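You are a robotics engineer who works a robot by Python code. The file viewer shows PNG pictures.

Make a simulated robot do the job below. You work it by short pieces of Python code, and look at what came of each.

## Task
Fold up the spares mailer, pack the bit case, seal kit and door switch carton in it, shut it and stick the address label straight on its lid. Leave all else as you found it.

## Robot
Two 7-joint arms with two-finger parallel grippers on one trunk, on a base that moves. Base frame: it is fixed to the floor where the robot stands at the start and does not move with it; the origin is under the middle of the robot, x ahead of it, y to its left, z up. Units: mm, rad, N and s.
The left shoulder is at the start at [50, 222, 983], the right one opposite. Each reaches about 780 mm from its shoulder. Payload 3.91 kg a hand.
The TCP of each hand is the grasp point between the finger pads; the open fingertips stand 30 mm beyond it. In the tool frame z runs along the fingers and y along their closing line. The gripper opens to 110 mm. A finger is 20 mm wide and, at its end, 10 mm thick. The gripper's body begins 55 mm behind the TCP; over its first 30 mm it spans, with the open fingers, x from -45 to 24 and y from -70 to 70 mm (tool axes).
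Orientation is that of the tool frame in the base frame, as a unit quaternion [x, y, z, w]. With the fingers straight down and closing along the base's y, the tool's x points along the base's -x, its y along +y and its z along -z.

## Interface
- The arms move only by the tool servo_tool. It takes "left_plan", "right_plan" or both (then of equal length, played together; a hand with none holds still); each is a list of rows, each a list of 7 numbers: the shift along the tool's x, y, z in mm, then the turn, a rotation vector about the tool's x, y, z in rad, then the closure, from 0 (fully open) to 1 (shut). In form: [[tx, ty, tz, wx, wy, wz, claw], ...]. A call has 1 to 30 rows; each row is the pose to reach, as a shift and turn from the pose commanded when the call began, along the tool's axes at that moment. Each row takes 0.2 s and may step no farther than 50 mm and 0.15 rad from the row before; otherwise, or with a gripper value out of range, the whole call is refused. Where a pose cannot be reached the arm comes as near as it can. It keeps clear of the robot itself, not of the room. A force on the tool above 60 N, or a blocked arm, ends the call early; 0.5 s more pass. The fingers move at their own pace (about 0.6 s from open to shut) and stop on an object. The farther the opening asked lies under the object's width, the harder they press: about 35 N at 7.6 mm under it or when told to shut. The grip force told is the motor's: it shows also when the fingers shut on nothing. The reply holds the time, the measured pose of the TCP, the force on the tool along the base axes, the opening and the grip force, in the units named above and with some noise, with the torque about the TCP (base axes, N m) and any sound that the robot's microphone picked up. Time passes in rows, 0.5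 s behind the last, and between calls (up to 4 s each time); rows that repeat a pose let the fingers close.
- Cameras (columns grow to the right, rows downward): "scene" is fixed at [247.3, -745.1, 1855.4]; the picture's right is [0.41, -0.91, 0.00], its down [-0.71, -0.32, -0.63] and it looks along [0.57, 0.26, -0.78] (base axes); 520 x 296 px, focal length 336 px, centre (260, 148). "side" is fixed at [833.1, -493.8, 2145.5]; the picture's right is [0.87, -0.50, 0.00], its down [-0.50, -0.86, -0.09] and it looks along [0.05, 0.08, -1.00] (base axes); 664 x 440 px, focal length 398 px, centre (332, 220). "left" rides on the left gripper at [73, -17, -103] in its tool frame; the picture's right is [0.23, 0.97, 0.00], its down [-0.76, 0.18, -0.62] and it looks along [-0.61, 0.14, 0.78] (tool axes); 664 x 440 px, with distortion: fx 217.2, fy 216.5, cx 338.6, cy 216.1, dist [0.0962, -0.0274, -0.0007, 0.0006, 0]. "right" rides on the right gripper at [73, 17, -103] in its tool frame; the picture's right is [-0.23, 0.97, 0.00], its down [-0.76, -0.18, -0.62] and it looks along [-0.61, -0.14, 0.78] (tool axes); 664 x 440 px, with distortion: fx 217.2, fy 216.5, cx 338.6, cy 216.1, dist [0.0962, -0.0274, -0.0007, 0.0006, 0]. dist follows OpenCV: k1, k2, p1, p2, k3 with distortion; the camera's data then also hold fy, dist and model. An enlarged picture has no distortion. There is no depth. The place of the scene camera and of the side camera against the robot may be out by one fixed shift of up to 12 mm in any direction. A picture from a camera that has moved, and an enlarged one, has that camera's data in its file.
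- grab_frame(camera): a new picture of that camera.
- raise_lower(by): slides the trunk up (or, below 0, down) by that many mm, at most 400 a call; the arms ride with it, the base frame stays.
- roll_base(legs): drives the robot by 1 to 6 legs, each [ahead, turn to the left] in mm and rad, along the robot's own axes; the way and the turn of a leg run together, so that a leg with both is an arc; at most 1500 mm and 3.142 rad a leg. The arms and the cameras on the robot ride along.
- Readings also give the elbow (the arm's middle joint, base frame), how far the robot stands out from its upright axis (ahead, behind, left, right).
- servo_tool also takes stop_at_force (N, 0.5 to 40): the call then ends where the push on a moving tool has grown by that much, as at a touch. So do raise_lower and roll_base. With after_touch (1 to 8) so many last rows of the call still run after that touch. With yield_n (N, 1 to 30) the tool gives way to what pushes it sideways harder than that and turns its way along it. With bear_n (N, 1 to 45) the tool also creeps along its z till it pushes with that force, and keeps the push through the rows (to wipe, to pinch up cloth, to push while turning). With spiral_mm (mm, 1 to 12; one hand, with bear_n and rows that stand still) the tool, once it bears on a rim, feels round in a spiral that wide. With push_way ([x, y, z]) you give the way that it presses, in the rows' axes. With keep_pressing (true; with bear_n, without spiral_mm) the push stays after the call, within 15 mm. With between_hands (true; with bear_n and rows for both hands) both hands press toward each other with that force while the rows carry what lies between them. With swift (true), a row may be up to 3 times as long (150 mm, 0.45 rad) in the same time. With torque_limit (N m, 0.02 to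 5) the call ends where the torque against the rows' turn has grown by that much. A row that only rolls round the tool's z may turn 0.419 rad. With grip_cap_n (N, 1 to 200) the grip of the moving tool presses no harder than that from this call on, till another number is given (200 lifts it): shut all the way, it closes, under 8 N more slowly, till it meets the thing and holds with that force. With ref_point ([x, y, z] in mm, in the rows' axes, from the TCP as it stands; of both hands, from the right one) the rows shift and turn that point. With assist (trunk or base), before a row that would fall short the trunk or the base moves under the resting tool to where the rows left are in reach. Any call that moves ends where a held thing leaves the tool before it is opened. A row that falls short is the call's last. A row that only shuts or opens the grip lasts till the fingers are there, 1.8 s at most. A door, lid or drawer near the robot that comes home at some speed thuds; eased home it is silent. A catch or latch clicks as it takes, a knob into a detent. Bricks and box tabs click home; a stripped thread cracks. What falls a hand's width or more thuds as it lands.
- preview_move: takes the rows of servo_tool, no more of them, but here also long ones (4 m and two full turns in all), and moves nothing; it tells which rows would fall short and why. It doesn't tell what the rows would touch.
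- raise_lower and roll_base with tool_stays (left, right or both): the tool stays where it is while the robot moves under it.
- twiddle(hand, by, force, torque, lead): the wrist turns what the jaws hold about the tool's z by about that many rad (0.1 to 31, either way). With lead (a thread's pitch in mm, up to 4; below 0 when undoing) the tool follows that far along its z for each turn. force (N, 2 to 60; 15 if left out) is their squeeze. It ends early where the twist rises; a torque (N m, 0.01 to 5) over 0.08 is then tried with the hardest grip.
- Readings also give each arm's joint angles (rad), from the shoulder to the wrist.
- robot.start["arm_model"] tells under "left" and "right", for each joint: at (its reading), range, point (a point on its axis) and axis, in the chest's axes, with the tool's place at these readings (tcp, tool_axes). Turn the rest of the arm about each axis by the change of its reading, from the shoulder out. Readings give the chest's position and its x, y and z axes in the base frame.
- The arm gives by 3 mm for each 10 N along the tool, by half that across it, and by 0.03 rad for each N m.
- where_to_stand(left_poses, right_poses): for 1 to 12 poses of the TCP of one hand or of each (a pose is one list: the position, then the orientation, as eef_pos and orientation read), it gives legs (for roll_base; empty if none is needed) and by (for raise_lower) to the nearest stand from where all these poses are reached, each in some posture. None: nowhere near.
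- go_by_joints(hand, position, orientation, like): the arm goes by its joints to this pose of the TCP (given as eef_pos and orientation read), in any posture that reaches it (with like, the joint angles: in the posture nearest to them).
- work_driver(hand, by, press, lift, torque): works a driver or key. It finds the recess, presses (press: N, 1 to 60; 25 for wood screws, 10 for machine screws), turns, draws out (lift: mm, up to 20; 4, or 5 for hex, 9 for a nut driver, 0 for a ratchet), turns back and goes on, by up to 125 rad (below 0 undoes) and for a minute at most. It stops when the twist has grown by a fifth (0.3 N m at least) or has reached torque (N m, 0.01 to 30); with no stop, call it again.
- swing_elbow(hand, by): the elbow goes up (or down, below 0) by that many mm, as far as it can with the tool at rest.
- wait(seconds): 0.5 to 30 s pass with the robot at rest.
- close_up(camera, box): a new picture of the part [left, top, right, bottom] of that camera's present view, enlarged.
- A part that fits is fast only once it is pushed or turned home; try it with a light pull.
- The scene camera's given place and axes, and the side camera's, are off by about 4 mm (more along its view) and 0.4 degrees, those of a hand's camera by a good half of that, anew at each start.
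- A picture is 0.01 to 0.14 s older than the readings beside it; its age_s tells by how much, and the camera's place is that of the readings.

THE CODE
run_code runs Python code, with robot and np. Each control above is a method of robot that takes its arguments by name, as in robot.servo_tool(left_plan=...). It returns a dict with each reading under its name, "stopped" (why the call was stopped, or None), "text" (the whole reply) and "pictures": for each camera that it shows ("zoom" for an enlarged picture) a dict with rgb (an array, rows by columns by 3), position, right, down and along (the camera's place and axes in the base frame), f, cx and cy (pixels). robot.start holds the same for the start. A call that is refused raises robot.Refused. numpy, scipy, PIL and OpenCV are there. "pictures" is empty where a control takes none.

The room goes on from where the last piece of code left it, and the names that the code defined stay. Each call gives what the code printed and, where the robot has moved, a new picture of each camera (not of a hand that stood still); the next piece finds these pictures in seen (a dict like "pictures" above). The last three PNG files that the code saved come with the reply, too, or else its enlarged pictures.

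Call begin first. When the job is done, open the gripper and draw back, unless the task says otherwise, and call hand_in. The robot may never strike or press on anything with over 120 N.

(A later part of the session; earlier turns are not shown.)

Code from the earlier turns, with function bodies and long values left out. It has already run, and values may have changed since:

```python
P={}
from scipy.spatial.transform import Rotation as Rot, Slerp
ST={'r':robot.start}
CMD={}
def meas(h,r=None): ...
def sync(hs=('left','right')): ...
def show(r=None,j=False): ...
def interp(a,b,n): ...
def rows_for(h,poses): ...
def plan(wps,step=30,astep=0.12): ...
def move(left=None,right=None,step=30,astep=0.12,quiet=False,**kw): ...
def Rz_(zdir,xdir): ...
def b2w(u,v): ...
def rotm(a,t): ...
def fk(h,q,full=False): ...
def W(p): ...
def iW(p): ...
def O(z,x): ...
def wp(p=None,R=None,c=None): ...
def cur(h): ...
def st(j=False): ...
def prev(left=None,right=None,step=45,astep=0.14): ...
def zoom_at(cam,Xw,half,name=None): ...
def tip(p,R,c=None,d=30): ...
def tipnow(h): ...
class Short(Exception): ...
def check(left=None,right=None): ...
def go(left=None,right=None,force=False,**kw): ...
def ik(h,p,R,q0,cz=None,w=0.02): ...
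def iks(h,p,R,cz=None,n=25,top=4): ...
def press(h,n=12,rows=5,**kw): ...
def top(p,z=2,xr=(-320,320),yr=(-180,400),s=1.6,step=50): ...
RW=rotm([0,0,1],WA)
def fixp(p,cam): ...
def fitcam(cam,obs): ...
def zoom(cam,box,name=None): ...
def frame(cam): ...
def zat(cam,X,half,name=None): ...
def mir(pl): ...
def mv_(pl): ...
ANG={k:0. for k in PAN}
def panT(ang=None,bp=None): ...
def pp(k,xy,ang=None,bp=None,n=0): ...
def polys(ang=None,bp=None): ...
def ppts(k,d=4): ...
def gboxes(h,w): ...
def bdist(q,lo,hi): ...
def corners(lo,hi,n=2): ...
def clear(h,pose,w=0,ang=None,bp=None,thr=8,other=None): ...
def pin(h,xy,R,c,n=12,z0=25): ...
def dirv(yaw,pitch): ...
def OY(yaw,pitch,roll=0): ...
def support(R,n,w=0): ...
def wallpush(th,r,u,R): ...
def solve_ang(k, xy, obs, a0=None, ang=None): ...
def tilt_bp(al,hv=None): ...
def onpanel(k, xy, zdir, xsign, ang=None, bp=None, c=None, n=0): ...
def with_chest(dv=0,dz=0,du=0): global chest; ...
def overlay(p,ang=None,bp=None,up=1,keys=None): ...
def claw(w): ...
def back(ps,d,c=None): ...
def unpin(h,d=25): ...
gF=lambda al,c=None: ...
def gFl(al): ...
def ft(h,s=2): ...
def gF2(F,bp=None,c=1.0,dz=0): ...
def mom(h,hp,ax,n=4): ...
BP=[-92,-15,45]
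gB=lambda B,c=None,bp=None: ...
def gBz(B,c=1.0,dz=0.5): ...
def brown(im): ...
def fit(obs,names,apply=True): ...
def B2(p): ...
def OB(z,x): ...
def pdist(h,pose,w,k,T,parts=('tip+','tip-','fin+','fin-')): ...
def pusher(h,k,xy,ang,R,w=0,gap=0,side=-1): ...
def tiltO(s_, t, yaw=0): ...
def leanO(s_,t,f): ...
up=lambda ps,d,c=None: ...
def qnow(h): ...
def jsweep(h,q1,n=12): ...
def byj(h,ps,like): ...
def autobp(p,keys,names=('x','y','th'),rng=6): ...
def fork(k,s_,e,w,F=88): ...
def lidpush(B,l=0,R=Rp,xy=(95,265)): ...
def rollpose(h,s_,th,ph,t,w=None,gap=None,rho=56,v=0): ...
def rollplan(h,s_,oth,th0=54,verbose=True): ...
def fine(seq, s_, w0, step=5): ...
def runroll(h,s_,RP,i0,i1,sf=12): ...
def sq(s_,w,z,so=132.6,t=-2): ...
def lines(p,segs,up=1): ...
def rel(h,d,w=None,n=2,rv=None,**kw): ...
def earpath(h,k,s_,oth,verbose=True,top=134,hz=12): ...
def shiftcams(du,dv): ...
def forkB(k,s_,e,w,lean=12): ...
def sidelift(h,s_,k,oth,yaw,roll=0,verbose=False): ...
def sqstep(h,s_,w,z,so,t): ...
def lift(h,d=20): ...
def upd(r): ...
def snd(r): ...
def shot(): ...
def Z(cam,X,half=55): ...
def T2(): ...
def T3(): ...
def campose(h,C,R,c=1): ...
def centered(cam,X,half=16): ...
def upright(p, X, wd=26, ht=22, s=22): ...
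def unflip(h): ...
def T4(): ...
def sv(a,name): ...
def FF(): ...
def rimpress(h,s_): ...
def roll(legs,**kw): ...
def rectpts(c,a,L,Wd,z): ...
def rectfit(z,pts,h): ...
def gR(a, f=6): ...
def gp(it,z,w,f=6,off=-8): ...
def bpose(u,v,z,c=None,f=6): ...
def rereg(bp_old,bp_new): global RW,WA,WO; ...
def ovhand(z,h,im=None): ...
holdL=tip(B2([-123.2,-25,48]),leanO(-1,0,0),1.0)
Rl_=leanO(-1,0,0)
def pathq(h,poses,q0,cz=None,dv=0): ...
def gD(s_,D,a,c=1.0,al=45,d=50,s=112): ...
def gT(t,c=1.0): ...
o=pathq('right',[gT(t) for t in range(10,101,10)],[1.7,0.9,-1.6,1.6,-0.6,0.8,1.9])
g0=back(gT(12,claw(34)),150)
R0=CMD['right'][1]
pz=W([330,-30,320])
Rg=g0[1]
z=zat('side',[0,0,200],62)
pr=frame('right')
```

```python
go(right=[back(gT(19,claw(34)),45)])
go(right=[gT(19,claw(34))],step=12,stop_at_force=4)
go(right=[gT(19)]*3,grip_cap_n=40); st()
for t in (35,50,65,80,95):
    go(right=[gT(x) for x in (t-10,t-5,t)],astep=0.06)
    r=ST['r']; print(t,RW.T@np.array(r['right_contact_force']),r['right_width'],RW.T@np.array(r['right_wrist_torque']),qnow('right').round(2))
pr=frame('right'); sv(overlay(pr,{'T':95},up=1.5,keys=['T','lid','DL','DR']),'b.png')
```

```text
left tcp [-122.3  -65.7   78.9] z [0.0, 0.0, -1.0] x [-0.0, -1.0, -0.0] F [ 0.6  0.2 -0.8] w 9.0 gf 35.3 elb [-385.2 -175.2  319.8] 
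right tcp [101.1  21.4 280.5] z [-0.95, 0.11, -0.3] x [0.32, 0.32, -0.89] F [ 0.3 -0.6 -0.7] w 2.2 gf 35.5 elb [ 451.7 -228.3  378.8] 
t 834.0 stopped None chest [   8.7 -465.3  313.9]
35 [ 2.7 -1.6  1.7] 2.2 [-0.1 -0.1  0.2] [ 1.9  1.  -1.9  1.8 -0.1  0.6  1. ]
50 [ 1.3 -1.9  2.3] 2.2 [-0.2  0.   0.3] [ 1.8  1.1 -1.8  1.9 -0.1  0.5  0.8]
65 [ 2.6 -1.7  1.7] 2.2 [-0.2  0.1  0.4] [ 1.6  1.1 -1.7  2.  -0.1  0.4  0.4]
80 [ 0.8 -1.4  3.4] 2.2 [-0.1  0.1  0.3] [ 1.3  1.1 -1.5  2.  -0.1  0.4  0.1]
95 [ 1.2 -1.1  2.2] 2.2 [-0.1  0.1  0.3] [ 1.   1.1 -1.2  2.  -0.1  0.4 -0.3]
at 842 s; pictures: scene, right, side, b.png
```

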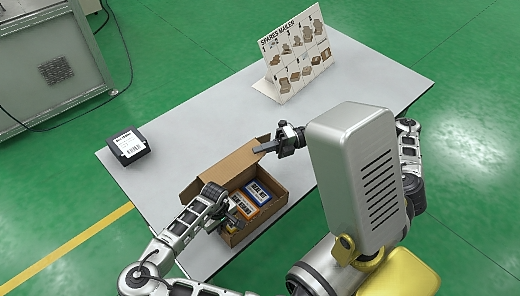

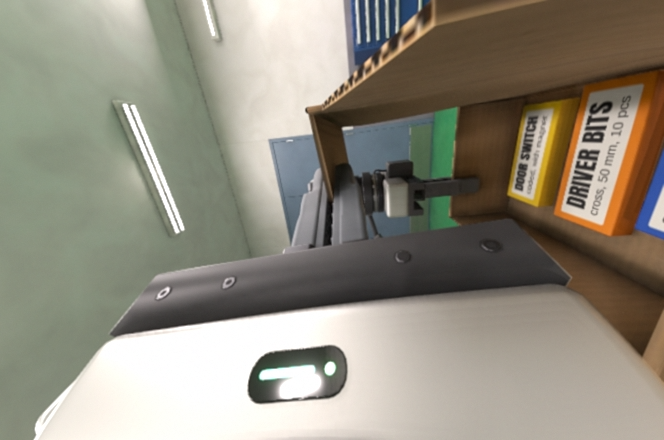

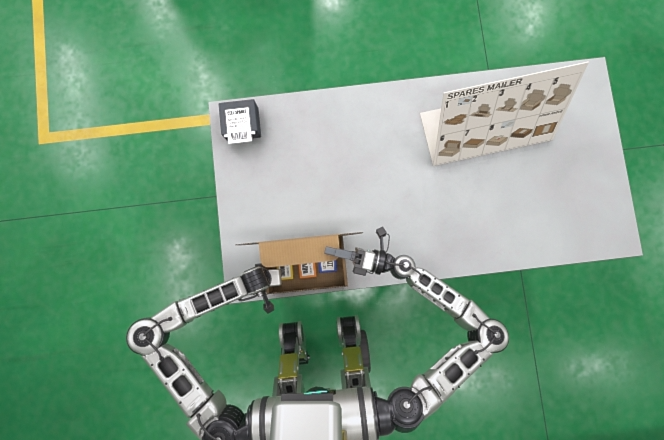

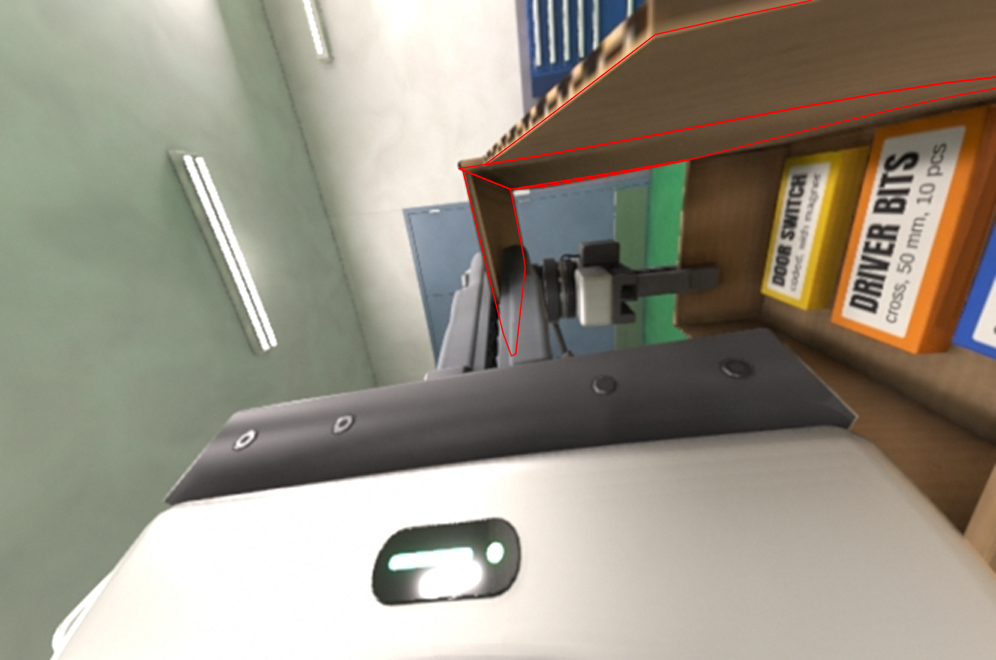

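```python
go(right=[gT(t) for t in (88,80,72,66)],astep=0.08); r=ST['r']; print(RW.T@np.array(r['right_contact_force']),RW.T@np.array(r['right_wrist_torque']))
go(right=[gT(66,claw(34))]*2); go(right=[back(gT(66,claw(34)),90)])
ANG['T']=62
z=zat('side',[0,0,200],70); P['z']=z
pr=frame('right'); P['pr']=pr
sv(np.concatenate([overlay(z,keys=['F','SL','SR','lid','T','DR','DL']),overlay(pr,keys=['T','lid','DL','DR'])],1),'a.png')
```

```text
[ 2.9 -0.6  1.8] [0.  0.1 0.1]
at 846 s; pictures: scene, right, side, a.png
```

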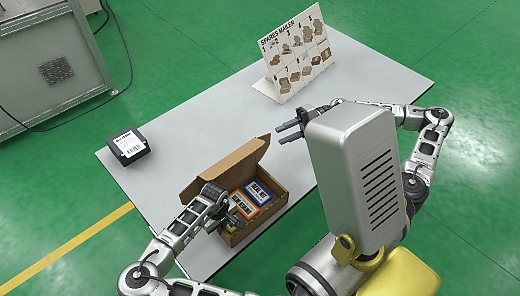

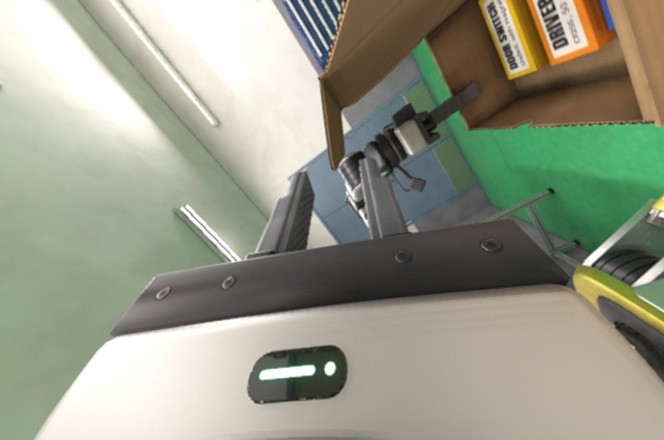

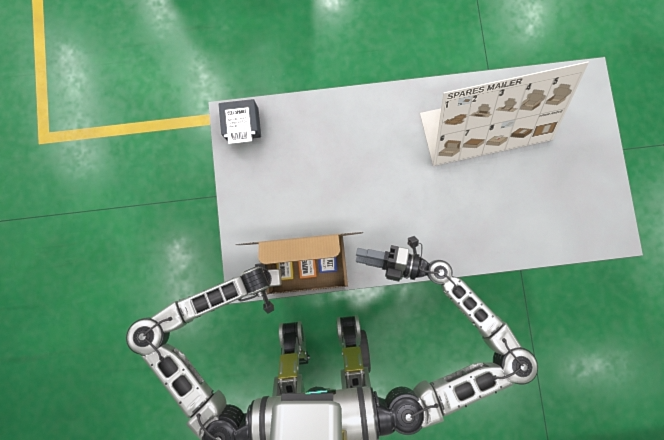

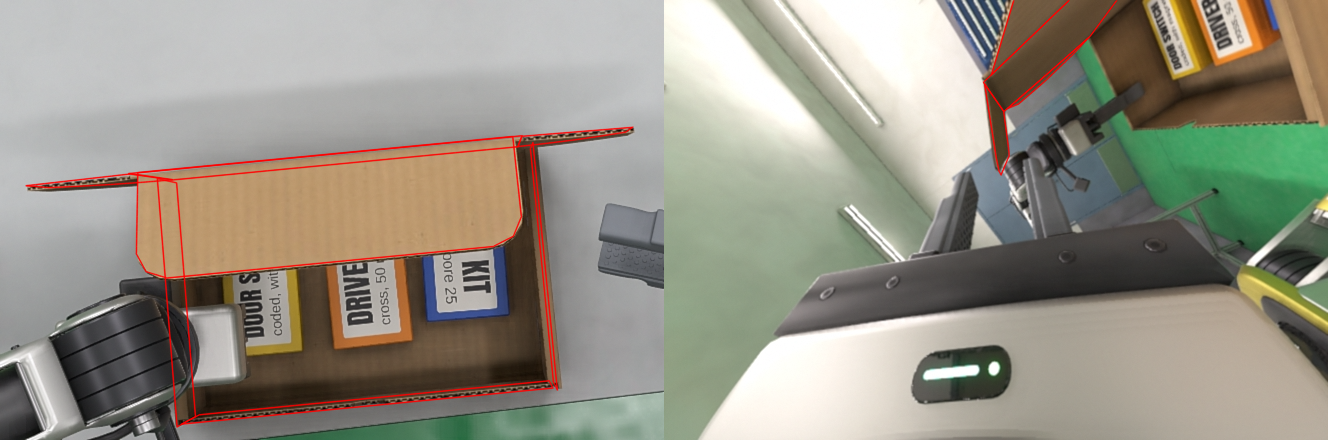

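```python
ANG['T']=64
go(left=[(None,None,claw(30))]*2)
go(left=[tip(B2([-123.2,-55,55]),Rl_),tip(B2([-123.2,-58,100]),Rl_),tip([-300,-110,160],Rl_)],step=15)
al=35
def gD(s_,D,a=0,c=1.0,al=35,d=52,s=108):
    zd=(-s_*np.cos(np.radians(al)),-np.sin(np.radians(al))); k='DR' if s_>0 else 'DL'
    return onpanel(k,(s_*(116.2+d),158.3+s),zd,-s_,{k:D,'lid':a},None,c)
for D in (0,30,60,90):
    print(D,[c for c in clear('right',gD(1,D),2.6,{'DR':D,'DL':D},thr=20,other=(*gD(-1,D)[:2],2.6)) if c[2]!='DR'])
for al in (35,45):
  for h,s_ in (('right',1),('left',-1)):
    o=pathq(h,[gD(s_,D,al=al) for D in range(0,91,10)],[2,0.9,-1.9,1.7,-1.1,1,-0.7]); print(al,h,round(max(x[1] for x in o),3),np.round(o[0][0],1),np.round(o[-1][0],1))
print(qnow('left'),qnow('right'))
```

```text
0 []
30 []
60 []
90 []
35 right 0.0 [ 1.6  0.9 -1.7  1.5 -0.6  1.1 -1.3] [ 1.8  0.7 -1.9  2.3 -2.6  1.5  1.8]
35 left 0.0 [ 1.6  0.9 -1.7  1.4 -0.6  1.1 -1.4] [ 1.8  0.7 -1.9  2.3 -2.6  1.4  1.8]
45 right 0.0 [ 1.7  0.9 -1.8  1.5 -0.8  1.1 -1.2] [ 2.   0.6 -2.   2.3 -2.2  1.3  1.8]
45 left 0.0 [ 1.7  0.9 -1.8  1.4 -0.7  1.1 -1.2] [ 2.   0.7 -2.   2.3 -2.3  1.3  1.8]
[ 1.8  1.3 -1.6  2.1 -1.4  1.7 -2.3] [ 1.5  1.4 -1.6  2.  -0.1  0.6  0.4]
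at 851 s; pictures: scene, left, side
```

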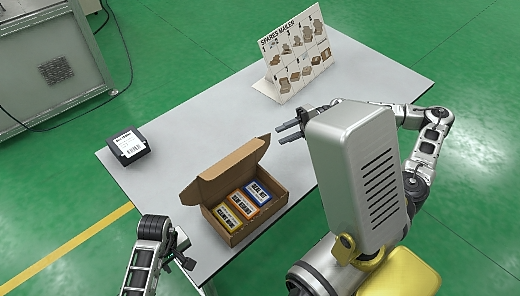

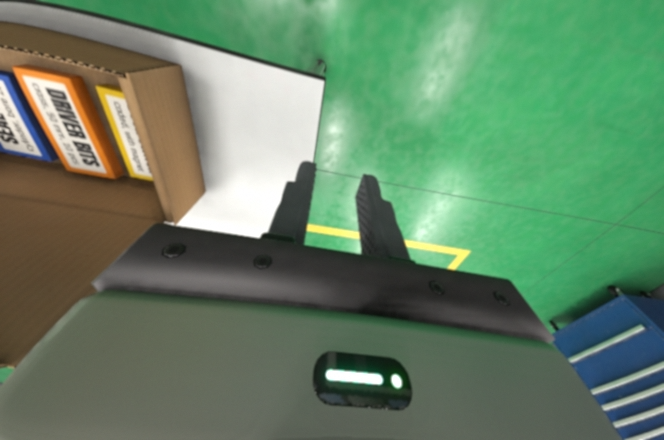

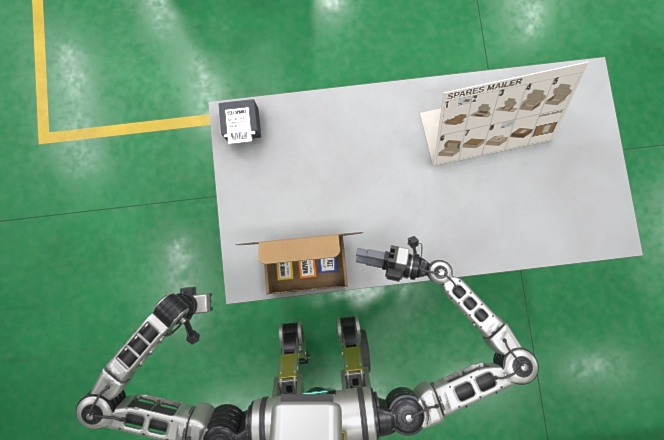

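```python
def gD(s_,D,a=0,c=1.0,al=45,d=51,s=110):
    zd=(-s_*np.cos(np.radians(al)),-np.sin(np.radians(al))); k='DR' if s_>0 else 'DL'
    return onpanel(k,(s_*(116.2+d),158.3+s),zd,-s_,{k:D,'lid':a},None,c)
for D in (0,30,60,90):
    print(D,[c for c in clear('right',gD(1,D),2.6,{'DR':D,'DL':D},thr=20,other=(*gD(-1,D)[:2],2.6)) if c[2]!='DR'])
c30=claw(30)
go(right=[(W([310,-20,290]),CMD['right'][1],c30)])
go(right=[(W([310,-10,300]),gD(1,0)[1],c30)],left=[(W([-310,-10,300]),gD(-1,0)[1],c30)],astep=0.14)
go(right=[back(gD(1,0,0,c30),110),back(gD(1,0,0,c30),62)],left=[back(gD(-1,0,0,c30),110),back(gD(-1,0,0,c30),62)]); st(True)
sv(np.concatenate([overlay(frame('left'),keys=['T','lid','DL','DR']),overlay(frame('right'),keys=['T','lid','DL','DR'])],1),'a.png')
print(check(right=[gD(1,D) for D in (0,20,40,60,80,90)],left=[gD(-1,D) for D in (0,20,40,60,80,90)]))
```

```text
0 []
30 []
60 []
90 [(18.9, 'body', 'T')]
left tcp [-208.6   38.5  231.7] z [0.71, 0.0, -0.71] x [0.71, -0.01, 0.71] F [ 0.  -0.1  1.1] w 29.7 gf 0.1 elb [-445.3 -232.8  344.7] ('q', [1.695, 0.953, -1.613, 1.396, -0.787, 1.318, -1.213])
right tcp [210.8  36.2 229.9] z [-0.71, 0.01, -0.71] x [-0.71, 0.0, 0.71] F [ 0.7  1.4 -0.2] w 30.2 gf 0.0 elb [ 460.7 -228.4  325.8] ('q', [1.56, 0.967, -1.415, 1.452, -0.904, 1.332, -1.107])
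t 857.7 stopped None chest [   7.9 -465.3  321.7]
(True, 'every row is in reach')
at 858 s; pictures: scene, right, left, side, a.png
```

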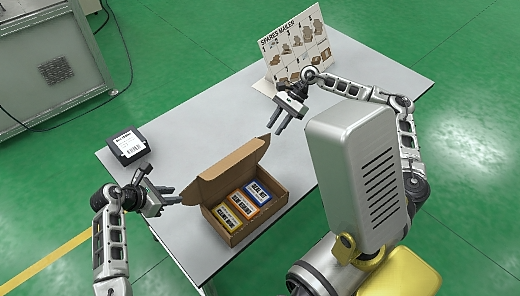

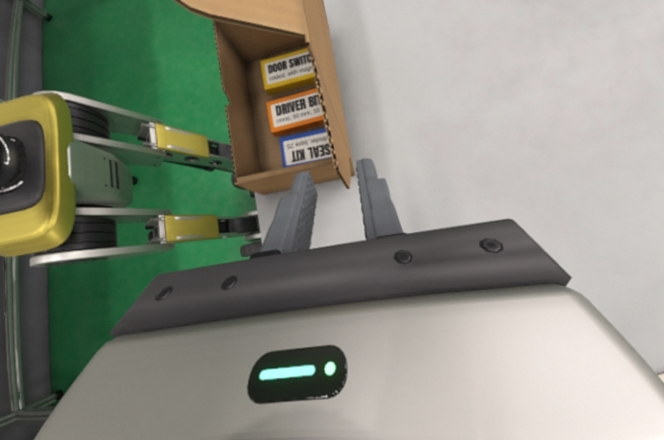

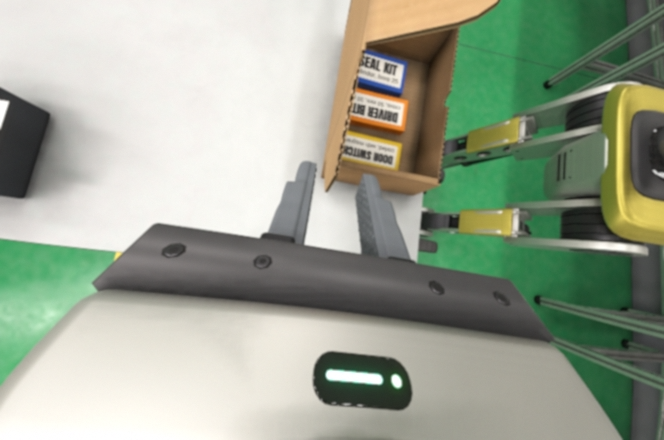

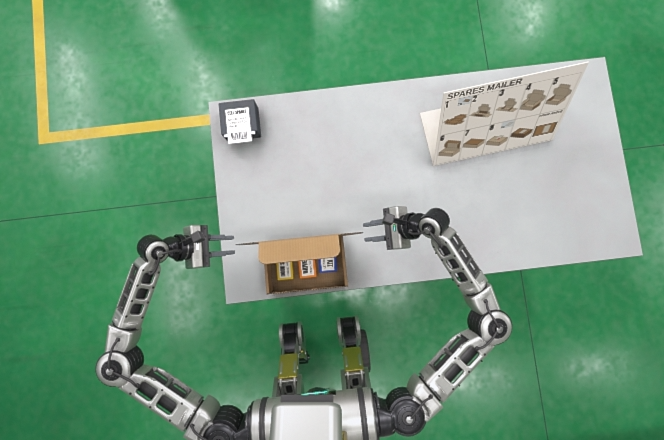

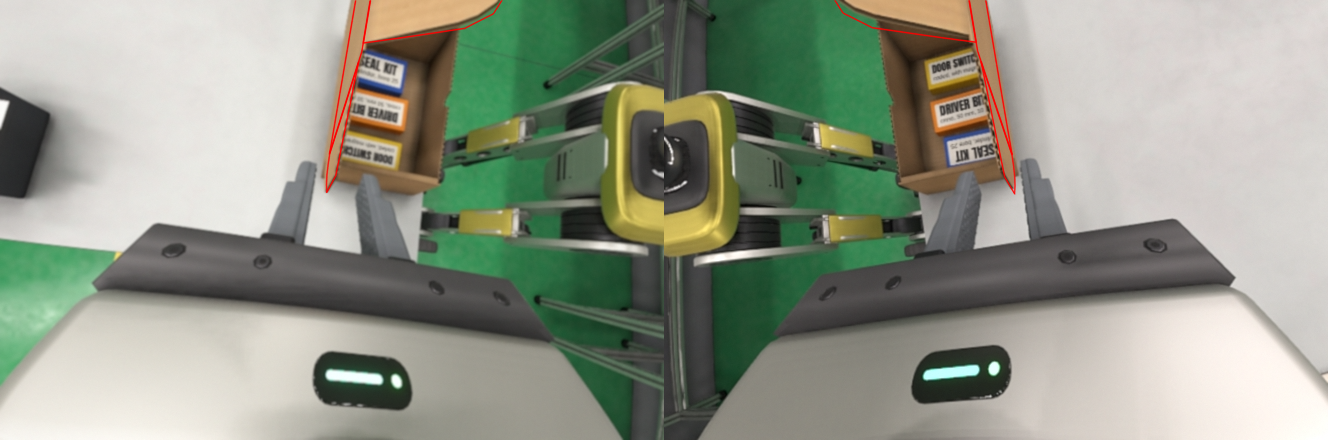

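```python
def both(f,seq,**kw): return go(right=[f(1,*x) for x in seq],left=[f(-1,*x) for x in seq],**kw)
def F2():
    r=ST['r']
    for h in ('left','right'): print('  ',h,'tip',tipnow(h),'F',RW.T@np.array(r[h+'_contact_force']),'M',RW.T@np.array(r[h+'_wrist_torque']),'w',r[h+'_width'],'q',qnow(h).round(1))
both(gD,[(0,0,c30)],step=12,stop_at_force=4)
both(gD,[(0,0,1.0)]*4,grip_cap_n=18); F2()
for t in (20,40,60,75,88):
    both(gD,[(x,) for x in (t-12,t-6,t)],astep=0.07); print(t); F2()
ANG.update({'DL':88,'DR':88})
z=zat('side',[0,-20,150],70); P['z']=z
sv(overlay(z,keys=['F','SL','SR','lid','T','DR','DL']),'a.png')
```

```text
left tip [-144.1   40.5  166.6] F [ 0.3  0.3 -0.8] M [0. 0. 0.] w 2.7 q [ 1.6  0.9 -1.7  1.5 -0.8  1.2 -1.2]
   right tip [148.   38.6 164.8] F [ 0.2  0.3 -0.3] M [-0.   0.1  0. ] w 2.5 q [ 1.5  0.9 -1.4  1.5 -1.   1.2 -1.1]
20
   left tip [-141.8   27.7  165.4] F [-1.7  0.3  0.2] M [ 0.  -0.  -0.1] w 2.7 q [ 1.7  1.1 -1.7  1.8 -1.   0.8 -0.7]
   right tip [145.9  27.3 166.1] F [ 1.8 -0.5 -0.5] M [0.  0.1 0.1] w 2.6 q [ 1.6  1.1 -1.6  1.8 -1.2  0.9 -0.6]
40
   left tip [-137.8   20.4  165.5] F [-2.   0.2  0.4] M [-0.1 -0.1 -0.1] w 2.4 q [ 1.9  1.1 -2.   2.  -1.5  0.6  0.1]
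   right tip [141.7  19.4 164.5] F [1.  0.4 0.1] M [-0.   0.1  0.1] w 2.4 q [ 1.6  1.1 -1.6  2.1 -1.7  0.8  0.2]
60
   left tip [-128.2   13.   166.1] F [-1.5  0.8  0.8] M [-0.1 -0.1 -0. ] w 2.6 q [ 1.9  1.  -2.   2.2 -2.1  0.8  0.9]
   right tip [132.1  12.4 164.7] F [ 1.6  0.2 -0.1] M [0.  0.1 0. ] w 2.4 q [ 1.6  1.  -1.7  2.2 -2.2  1.   0.9]
75
   left tip [-121.5   10.7  165.8] F [ 0.8 -0.2 -0.1] M [ 0.1  0.  -0.1] w 2.9 q [ 1.9  0.9 -1.9  2.3 -2.3  1.1  1.4]
   right tip [125.    9.6 165.7] F [-1.  -0.4 -0.7] M [-0.1  0.1  0.2] w 2.4 q [ 1.6  0.9 -1.6  2.3 -2.3  1.3  1.3]
88
   left tip [-114.7    9.6  167.2] F [ 1.   1.1 -0.4] M [ 0.1 -0.  -0.2] w 2.9 q [ 1.8  0.7 -1.9  2.3 -2.3  1.3  1.6]
   right tip [118.5   9.5 165.7] F [-0.2 -0.2  0.7] M [-0.  -0.   0.1] w 2.4 q [ 1.6  0.7 -1.6  2.3 -2.4  1.5  1.6]
at 870 s; pictures: scene, right, left, side, a.png
```

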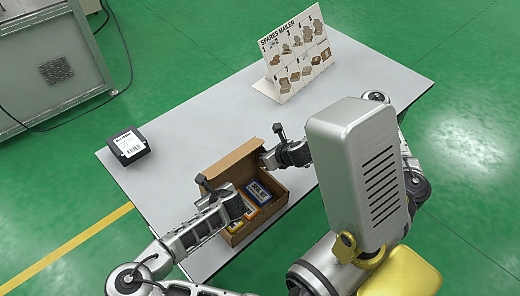

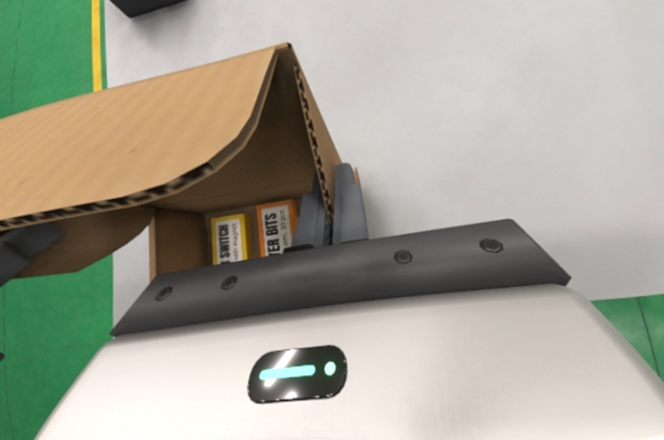

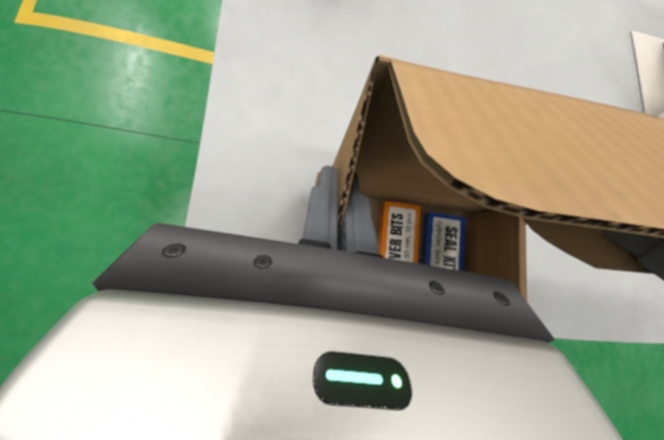

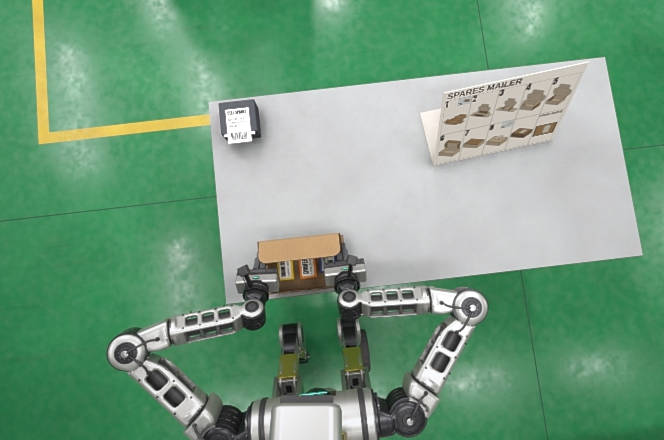

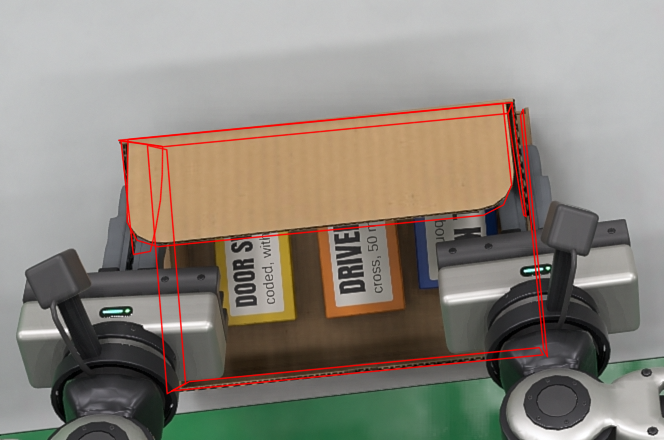

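```python
both(gD,[(x,) for x in (80,72,64,58)],astep=0.08); F2()
both(gD,[(58,0,c30)]*2)
go(right=[back(gD(1,58,0,c30),75)],left=[back(gD(-1,58,0,c30),75)],step=15)
def sideR(s_,p=20,roll=0): return OY(90+s_*90+BP[2],p,roll)
go(right=[tip(B2([215,20,200]),sideR(1,25),1.0)],left=[tip(B2([-215,20,200]),sideR(-1,25),1.0)]); st(True)
ANG.update({'DL':56,'DR':56})
z=zat('side',[0,-20,150],70); P['z']=z
sv(overlay(z,keys=['F','SL','SR','lid','T','DR','DL']),'a.png')
P['pl']=frame('left'); P['pr']=frame('right')
sv(np.concatenate([overlay(P['pl'],keys=['T','lid','DL','SL']),overlay(P['pr'],keys=['T','lid','SR','DR'])],1),'b.png')
```

```text
left tip [-130.1   13.6  167. ] F [0.1 0.7 0.9] M [-0.1  0.1  0. ] w 2.5 q [ 1.9  1.  -2.   2.2 -2.1  0.8  0.9]
   right tip [133.   14.  165.4] F [-0.4  0.4  0.5] M [ 0.3  0.1 -0. ] w 2.4 q [ 1.6  1.  -1.6  2.2 -2.2  0.9  0.9]
left tcp [-241.2  -19.8  213.1] z [0.91, -0.0, -0.42] x [0.42, -0.0, 0.91] F [-0.5 -0.3  0.6] w 0.0 gf 27.5 elb [-487.1 -295.6  332.1] ('q', [1.63, 1.21, -1.772, 1.555, -0.387, 1.211, -1.571])
right tcp [243.5 -21.4 213.9] z [-0.91, 0.01, -0.42] x [-0.42, 0.0, 0.91] F [-0.1  0.5 -0.1] w 0.0 gf 14.9 elb [ 505.5 -299.3  314.5] ('q', [1.442, 1.244, -1.525, 1.621, -0.485, 1.178, -1.47])
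t 877.3 stopped None chest [   8.6 -464.   330.3]
at 877 s; pictures: scene, right, left, side, a.png, b.png
```

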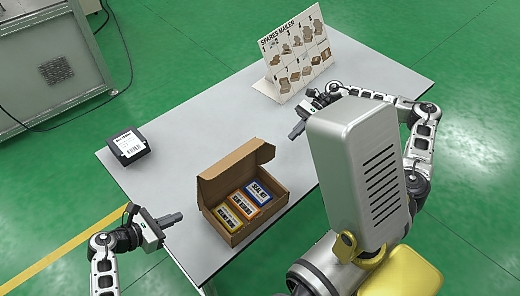

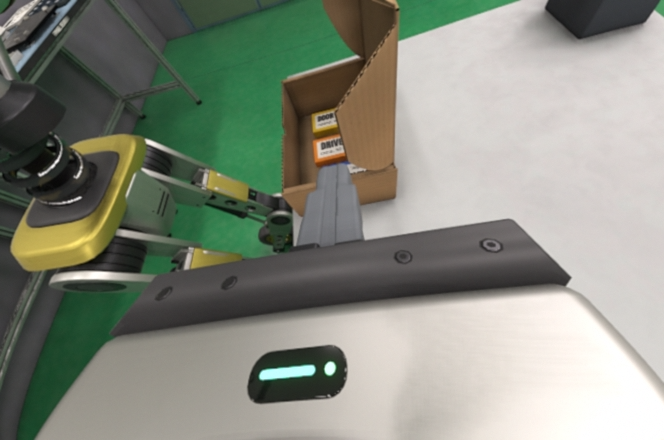

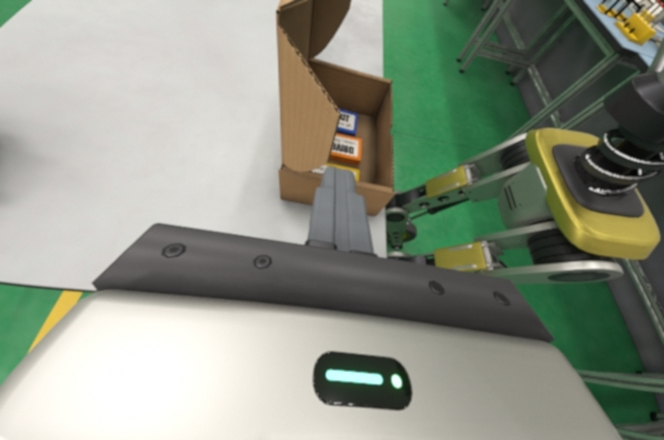

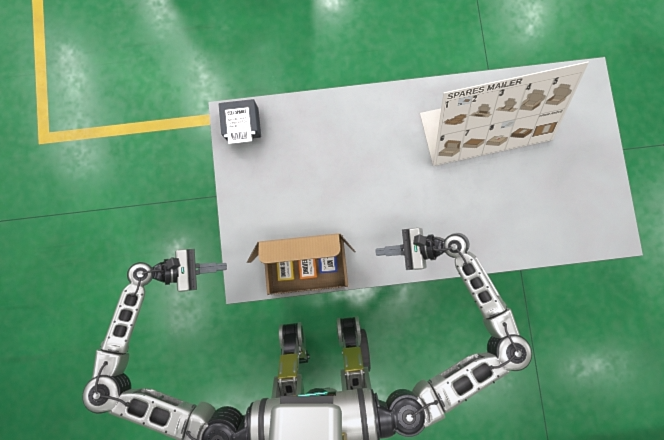

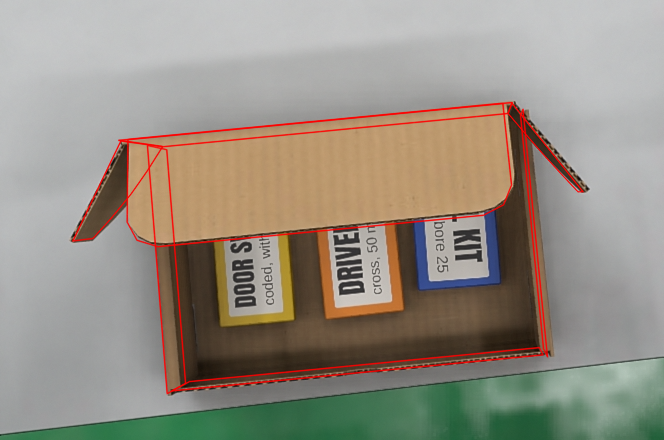

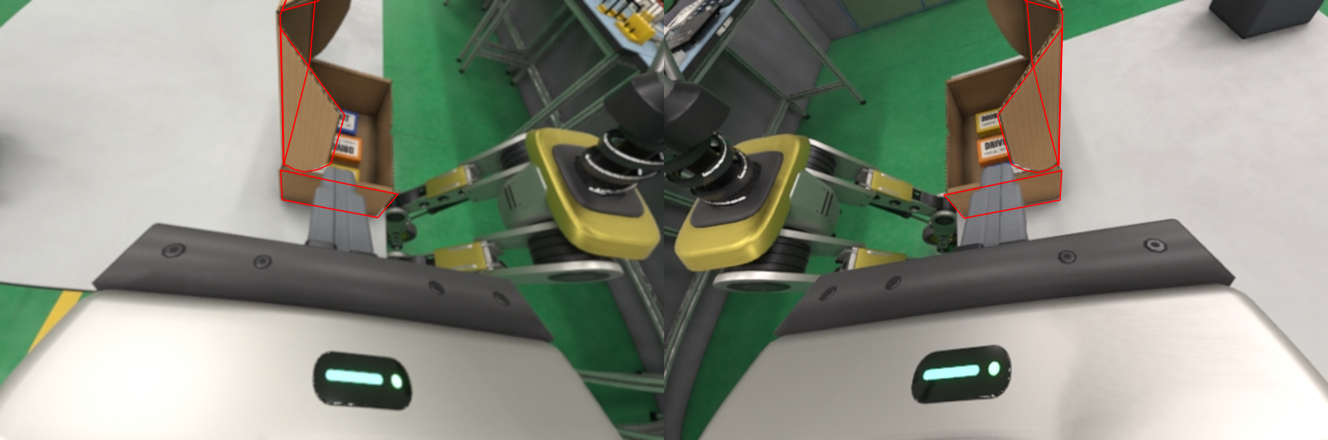

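```python
def pD(s_,D,a=0,gap=0,d=40,s=119):
    k='DR' if s_>0 else 'DL'; Pw=W(pp(k,(s_*(116.2+d),158.3+s),{k:D,'lid':a},None,-1.3-gap))
    R=OY(90+s_*72+BP[2],22); y=R[:,1]; sg=1 if (RW.T@y)[1]<0 else -1
    return (Pw-R@np.array([10,10*sg,30.]),R,1.0)
for D,a in ((55,0),(75,0),(96,0),(96,30),(96,57)):
    print(D,a,iW(pD(1,D,a)[0]),clear('right',pD(1,D,a),0,{'DR':D,'DL':D,'lid':a},thr=10))
print(check(right=[pD(1,*x) for x in ((55,0,25),(55,0),(96,0),(96,30),(96,57))],left=[pD(-1,*x) for x in ((55,0,25),(55,0),(96,0),(96,30),(96,57))]))
both(pD,[(55,0,25),(55,0,4)],step=15)
both(pD,[(D,0) for D in range(55,97,5)]+[(96,0)],step=5); F2()
ANG.update({'DL':94,'DR':94})
z=zat('side',[0,-20,150],70); P['z']=z
sv(overlay(z,keys=['F','SL','SR','lid','T','DR','DL']),'a.png')
z=zat('scene',[0,-20,140],55); sv(np.concatenate([np.asarray(z['rgb']),overlay(z,keys=['F','SL','SR','lid','T','DR','DL'])],1),'b.png')
```

```text
55 0 [175.4   5.6 198.1] [(0.9, 'tip-', 'DR'), (8.4, 'tip+', 'DR')]
75 0 [163.   -0.6 198.1] [(1.2, 'tip-', 'DR'), (6.0, 'tip+', 'DR')]
96 0 [148.5  -2.1 198. ] [(1.5, 'tip-', 'DR'), (2.7, 'tip+', 'DR')]
96 30 [148.1 -55.9 161.6] [(1.0, 'tip-', 'DR'), (3.3, 'tip+', 'DR')]
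96 57 [147.9 -82.8 109.5] [(1.3, 'tip-', 'DR'), (2.8, 'tip+', 'DR'), (8.6, 'tip-', 'IR'), (8.6, 'tip-', 'MR'), (8.8, 'tip+', 'MR'), (8.8, 'tip+', 'SR'), (9.2, 'tip+', 'IR'), (9.3, 'tip-', 'SR')]
(True, 'every row is in reach')
   left tip [-118.7    8.1  185.9] F [-2.2 -0.3 -0.4] M [ 0. -0.  0.] w 0.0 q [ 1.6  1.2 -1.8  1.9 -0.4  0.6 -1.4]
   right tip [121.9   6.3 185.5] F [2.2 0.4 0.1] M [-0. -0. -0.] w 0.0 q [ 1.4  1.2 -1.6  1.9 -0.7  0.5 -1.2]
at 882 s; pictures: scene, right, left, side, a.png, b.png
```

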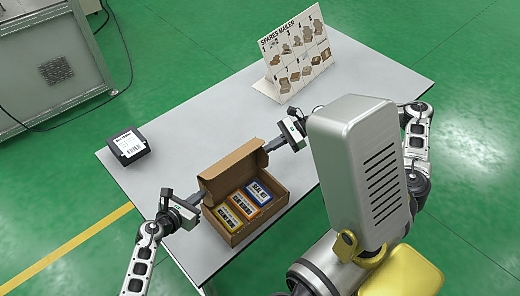

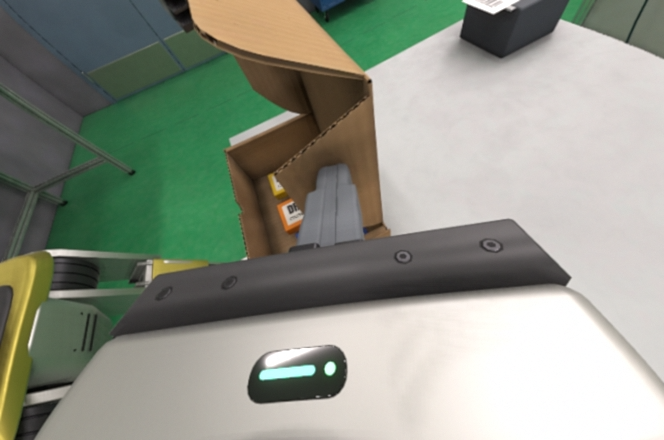

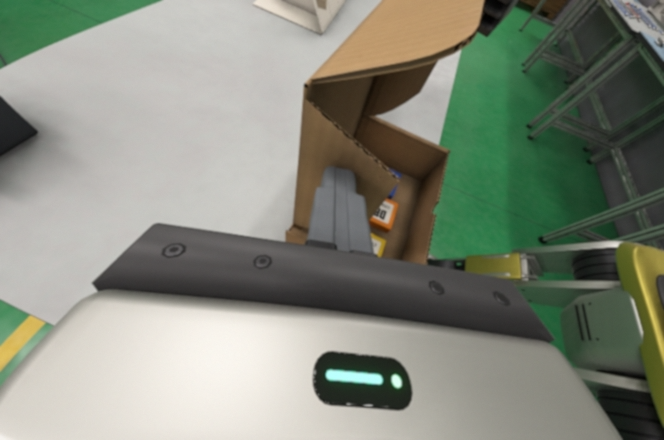

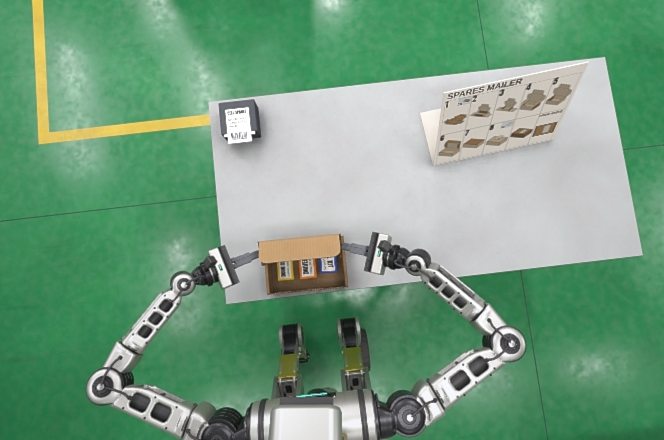

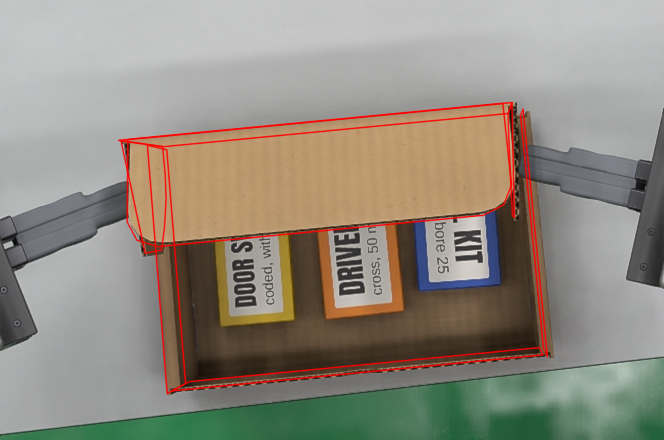

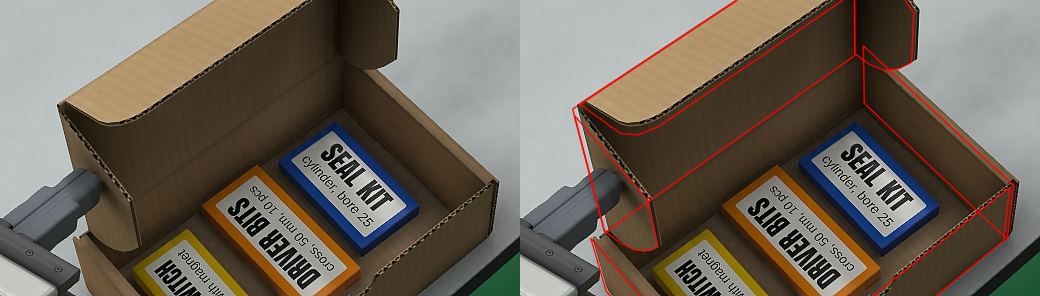

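```python
both(pD,[(97,a) for a in range(0,31,3)],step=8); F2()
ANG.update({'lid':30})
z=zat('side',[0,-40,150],70); P['z']=z
sv(overlay(z,keys=['F','SL','SR','lid','T','DR','DL']),'a.png')
z=zat('scene',[0,-20,120],60); sv(np.concatenate([np.asarray(z['rgb']),overlay(z,keys=['F','SL','SR','lid','T','DR','DL'])],1),'b.png')
```

```text
left tip [-117.4  -46.4  150.1] F [-0.5  0.9  1.1] M [ 0. -0.  0.] w 0.0 q [ 1.5  1.3 -1.8  2.  -0.5  0.5 -1.4]
   right tip [120.8 -48.2 149. ] F [1.1 0.4 0.2] M [0. 0. 0.] w 0.0 q [ 1.3  1.3 -1.6  2.1 -0.7  0.4 -1.3]
at 884 s; pictures: scene, right, left, side, a.png, b.png
```

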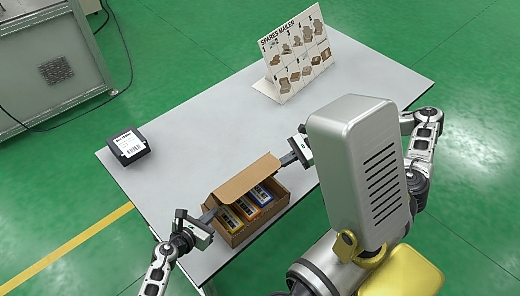

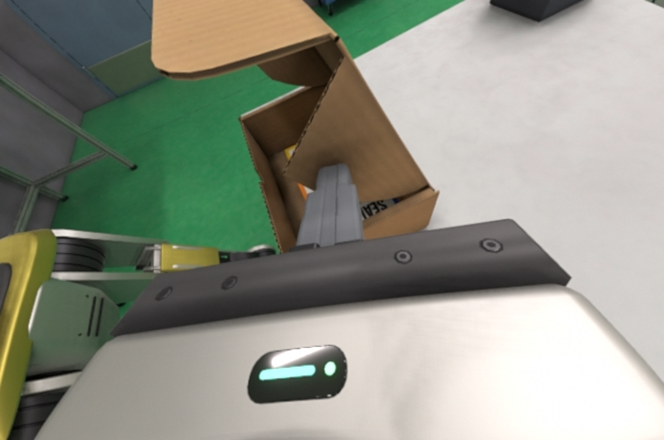

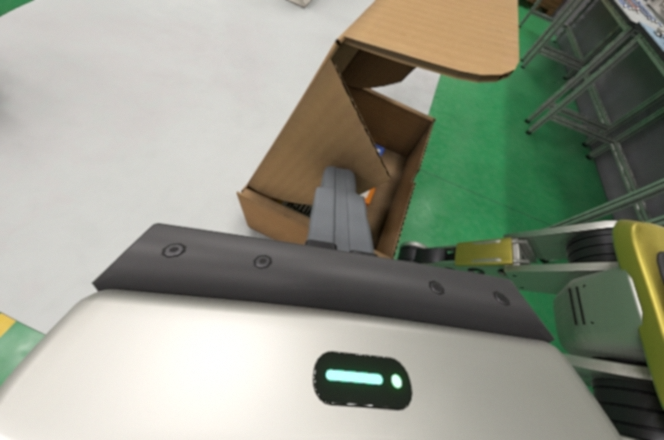

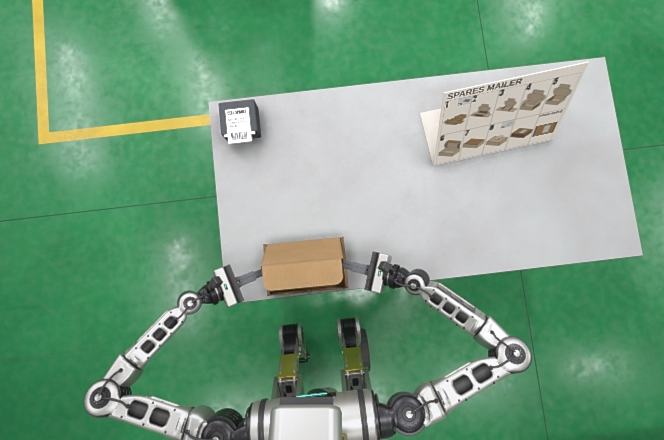

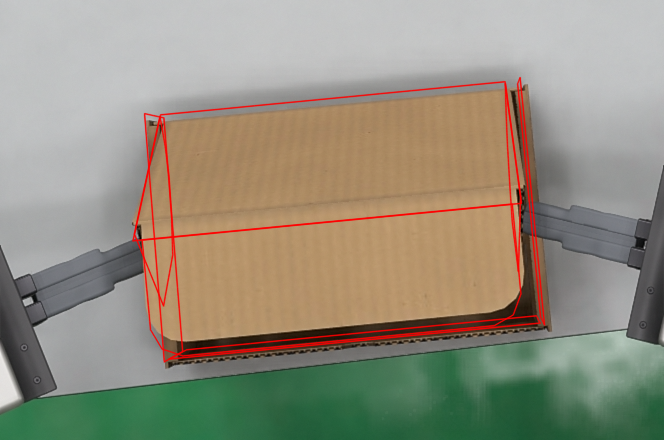

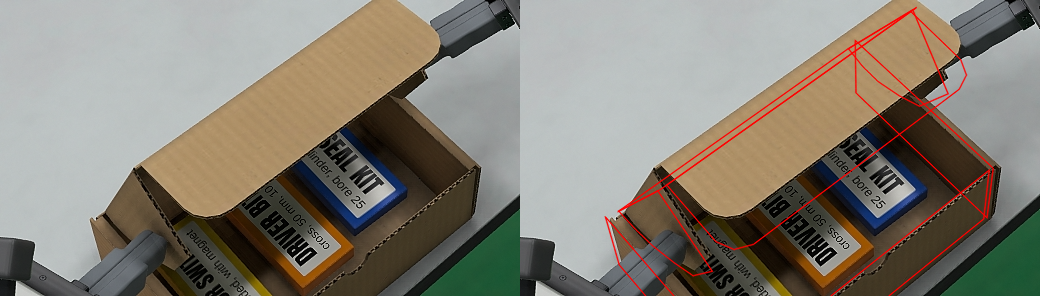

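```python
z=P['z']
fit([(z,(165,367),'SL',(-204.7,-82.5,-1.3)),(z,(146,121),'SL',(-204.7,82.5,-1.3)),(z,(551,331),'SR',(204.7,-82.5,-1.3)),(z,(528,84),'SR',(204.7,82.5,-1.3)),(z,(137,221),'lid',(-116.2,316.4)),(z,(522,186),'lid',(116.2,316.4))],['x','y','th','lid'])
a=Z('left',[-120,55,85],55); b=Z('right',[120,55,85],55)
sv(np.concatenate([a,b],1),'a.png')
sv(np.concatenate([overlay(frame('left'),keys=['T','lid','DL','SL']),overlay(frame('right'),keys=['T','lid','SR','DR'])],1),'b.png')
upd(robot.wait(seconds=1)); F2()
```

```text
{'x': 4.6, 'y': -45.1, 'th': -0.6, 'lid': 23.8} res [ 1.3  0.7  1.3 -1.8 -0.4  0.7 -1.1 -0.  -3.5  0.9  2.5 -0.6]
   left tip [-118.   -45.7  150. ] F [-1.6 -0.3  1.2] M [-0.  -0.1 -0.1] w 0.0 q [ 1.5  1.3 -1.8  2.  -0.5  0.5 -1.4]
   right tip [120.7 -47.9 149.3] F [0.9 0.3 1.1] M [-0.  0. -0.] w 0.0 q [ 1.3  1.3 -1.6  2.1 -0.7  0.4 -1.3]
at 885 s; pictures: scene, side, a.png, b.png
```

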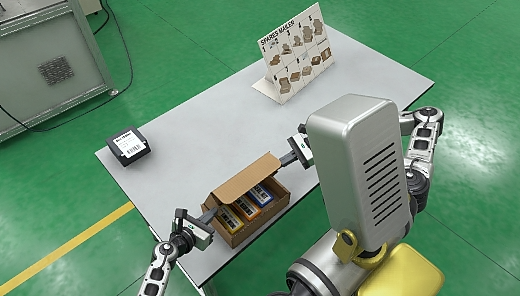

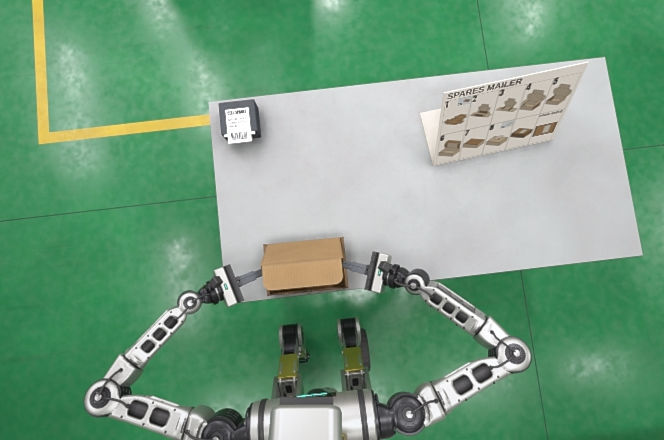

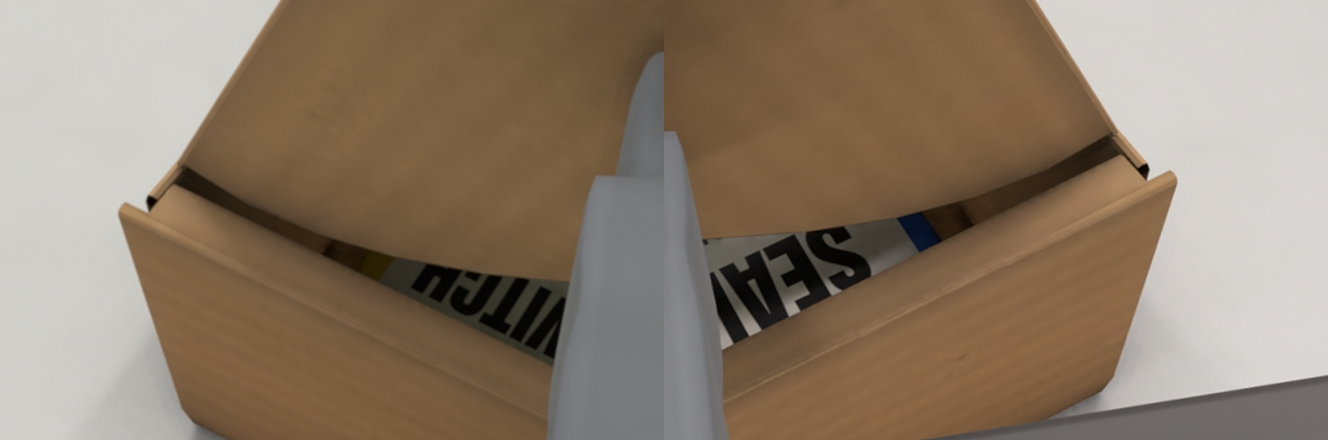

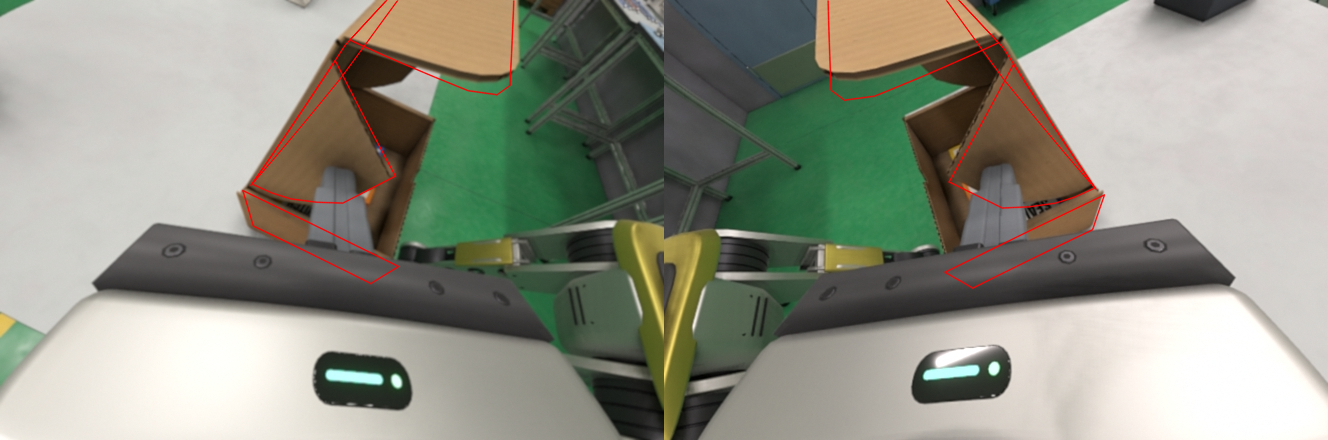

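```python
newBP=list(BP); BP[:]=[1.8,-42,-0.4]
both(pD,[(97,a) for a in range(30,3,-3)],step=8); F2()
both(pD,[(D,4) for D in (90,80,70,60,52)]+[(52,4,25)],step=6)
BP[:]=newBP; ANG.update({'lid':2,'DL':62,'DR':62,'T':57})
z=zat('side',[0,-20,150],70); P['z']=z
sv(np.concatenate([np.asarray(z['rgb']),overlay(z,keys=['F','SL','SR','lid','T','DR','DL'])],1),'a.png')
P['pl']=frame('left'); P['pr']=frame('right')
sv(np.concatenate([overlay(P['pl'],keys=['T','lid','DL','SL']),overlay(P['pr'],keys=['T','lid','SR','DR'])],1),'b.png')
```

```text
left tip [-116.1   -6.3  179.6] F [-0.4 -0.3  0.5] M [0. 0. 0.] w 0.0 q [ 1.5  1.2 -1.8  1.9 -0.5  0.5 -1.3]
   right tip [120.6  -8.6 179.9] F [ 1.2 -0.5 -1.2] M [ 0. -0.  0.] w 0.0 q [ 1.4  1.2 -1.6  2.  -0.7  0.5 -1.2]
at 891 s; pictures: scene, right, left, side, a.png, b.png
```

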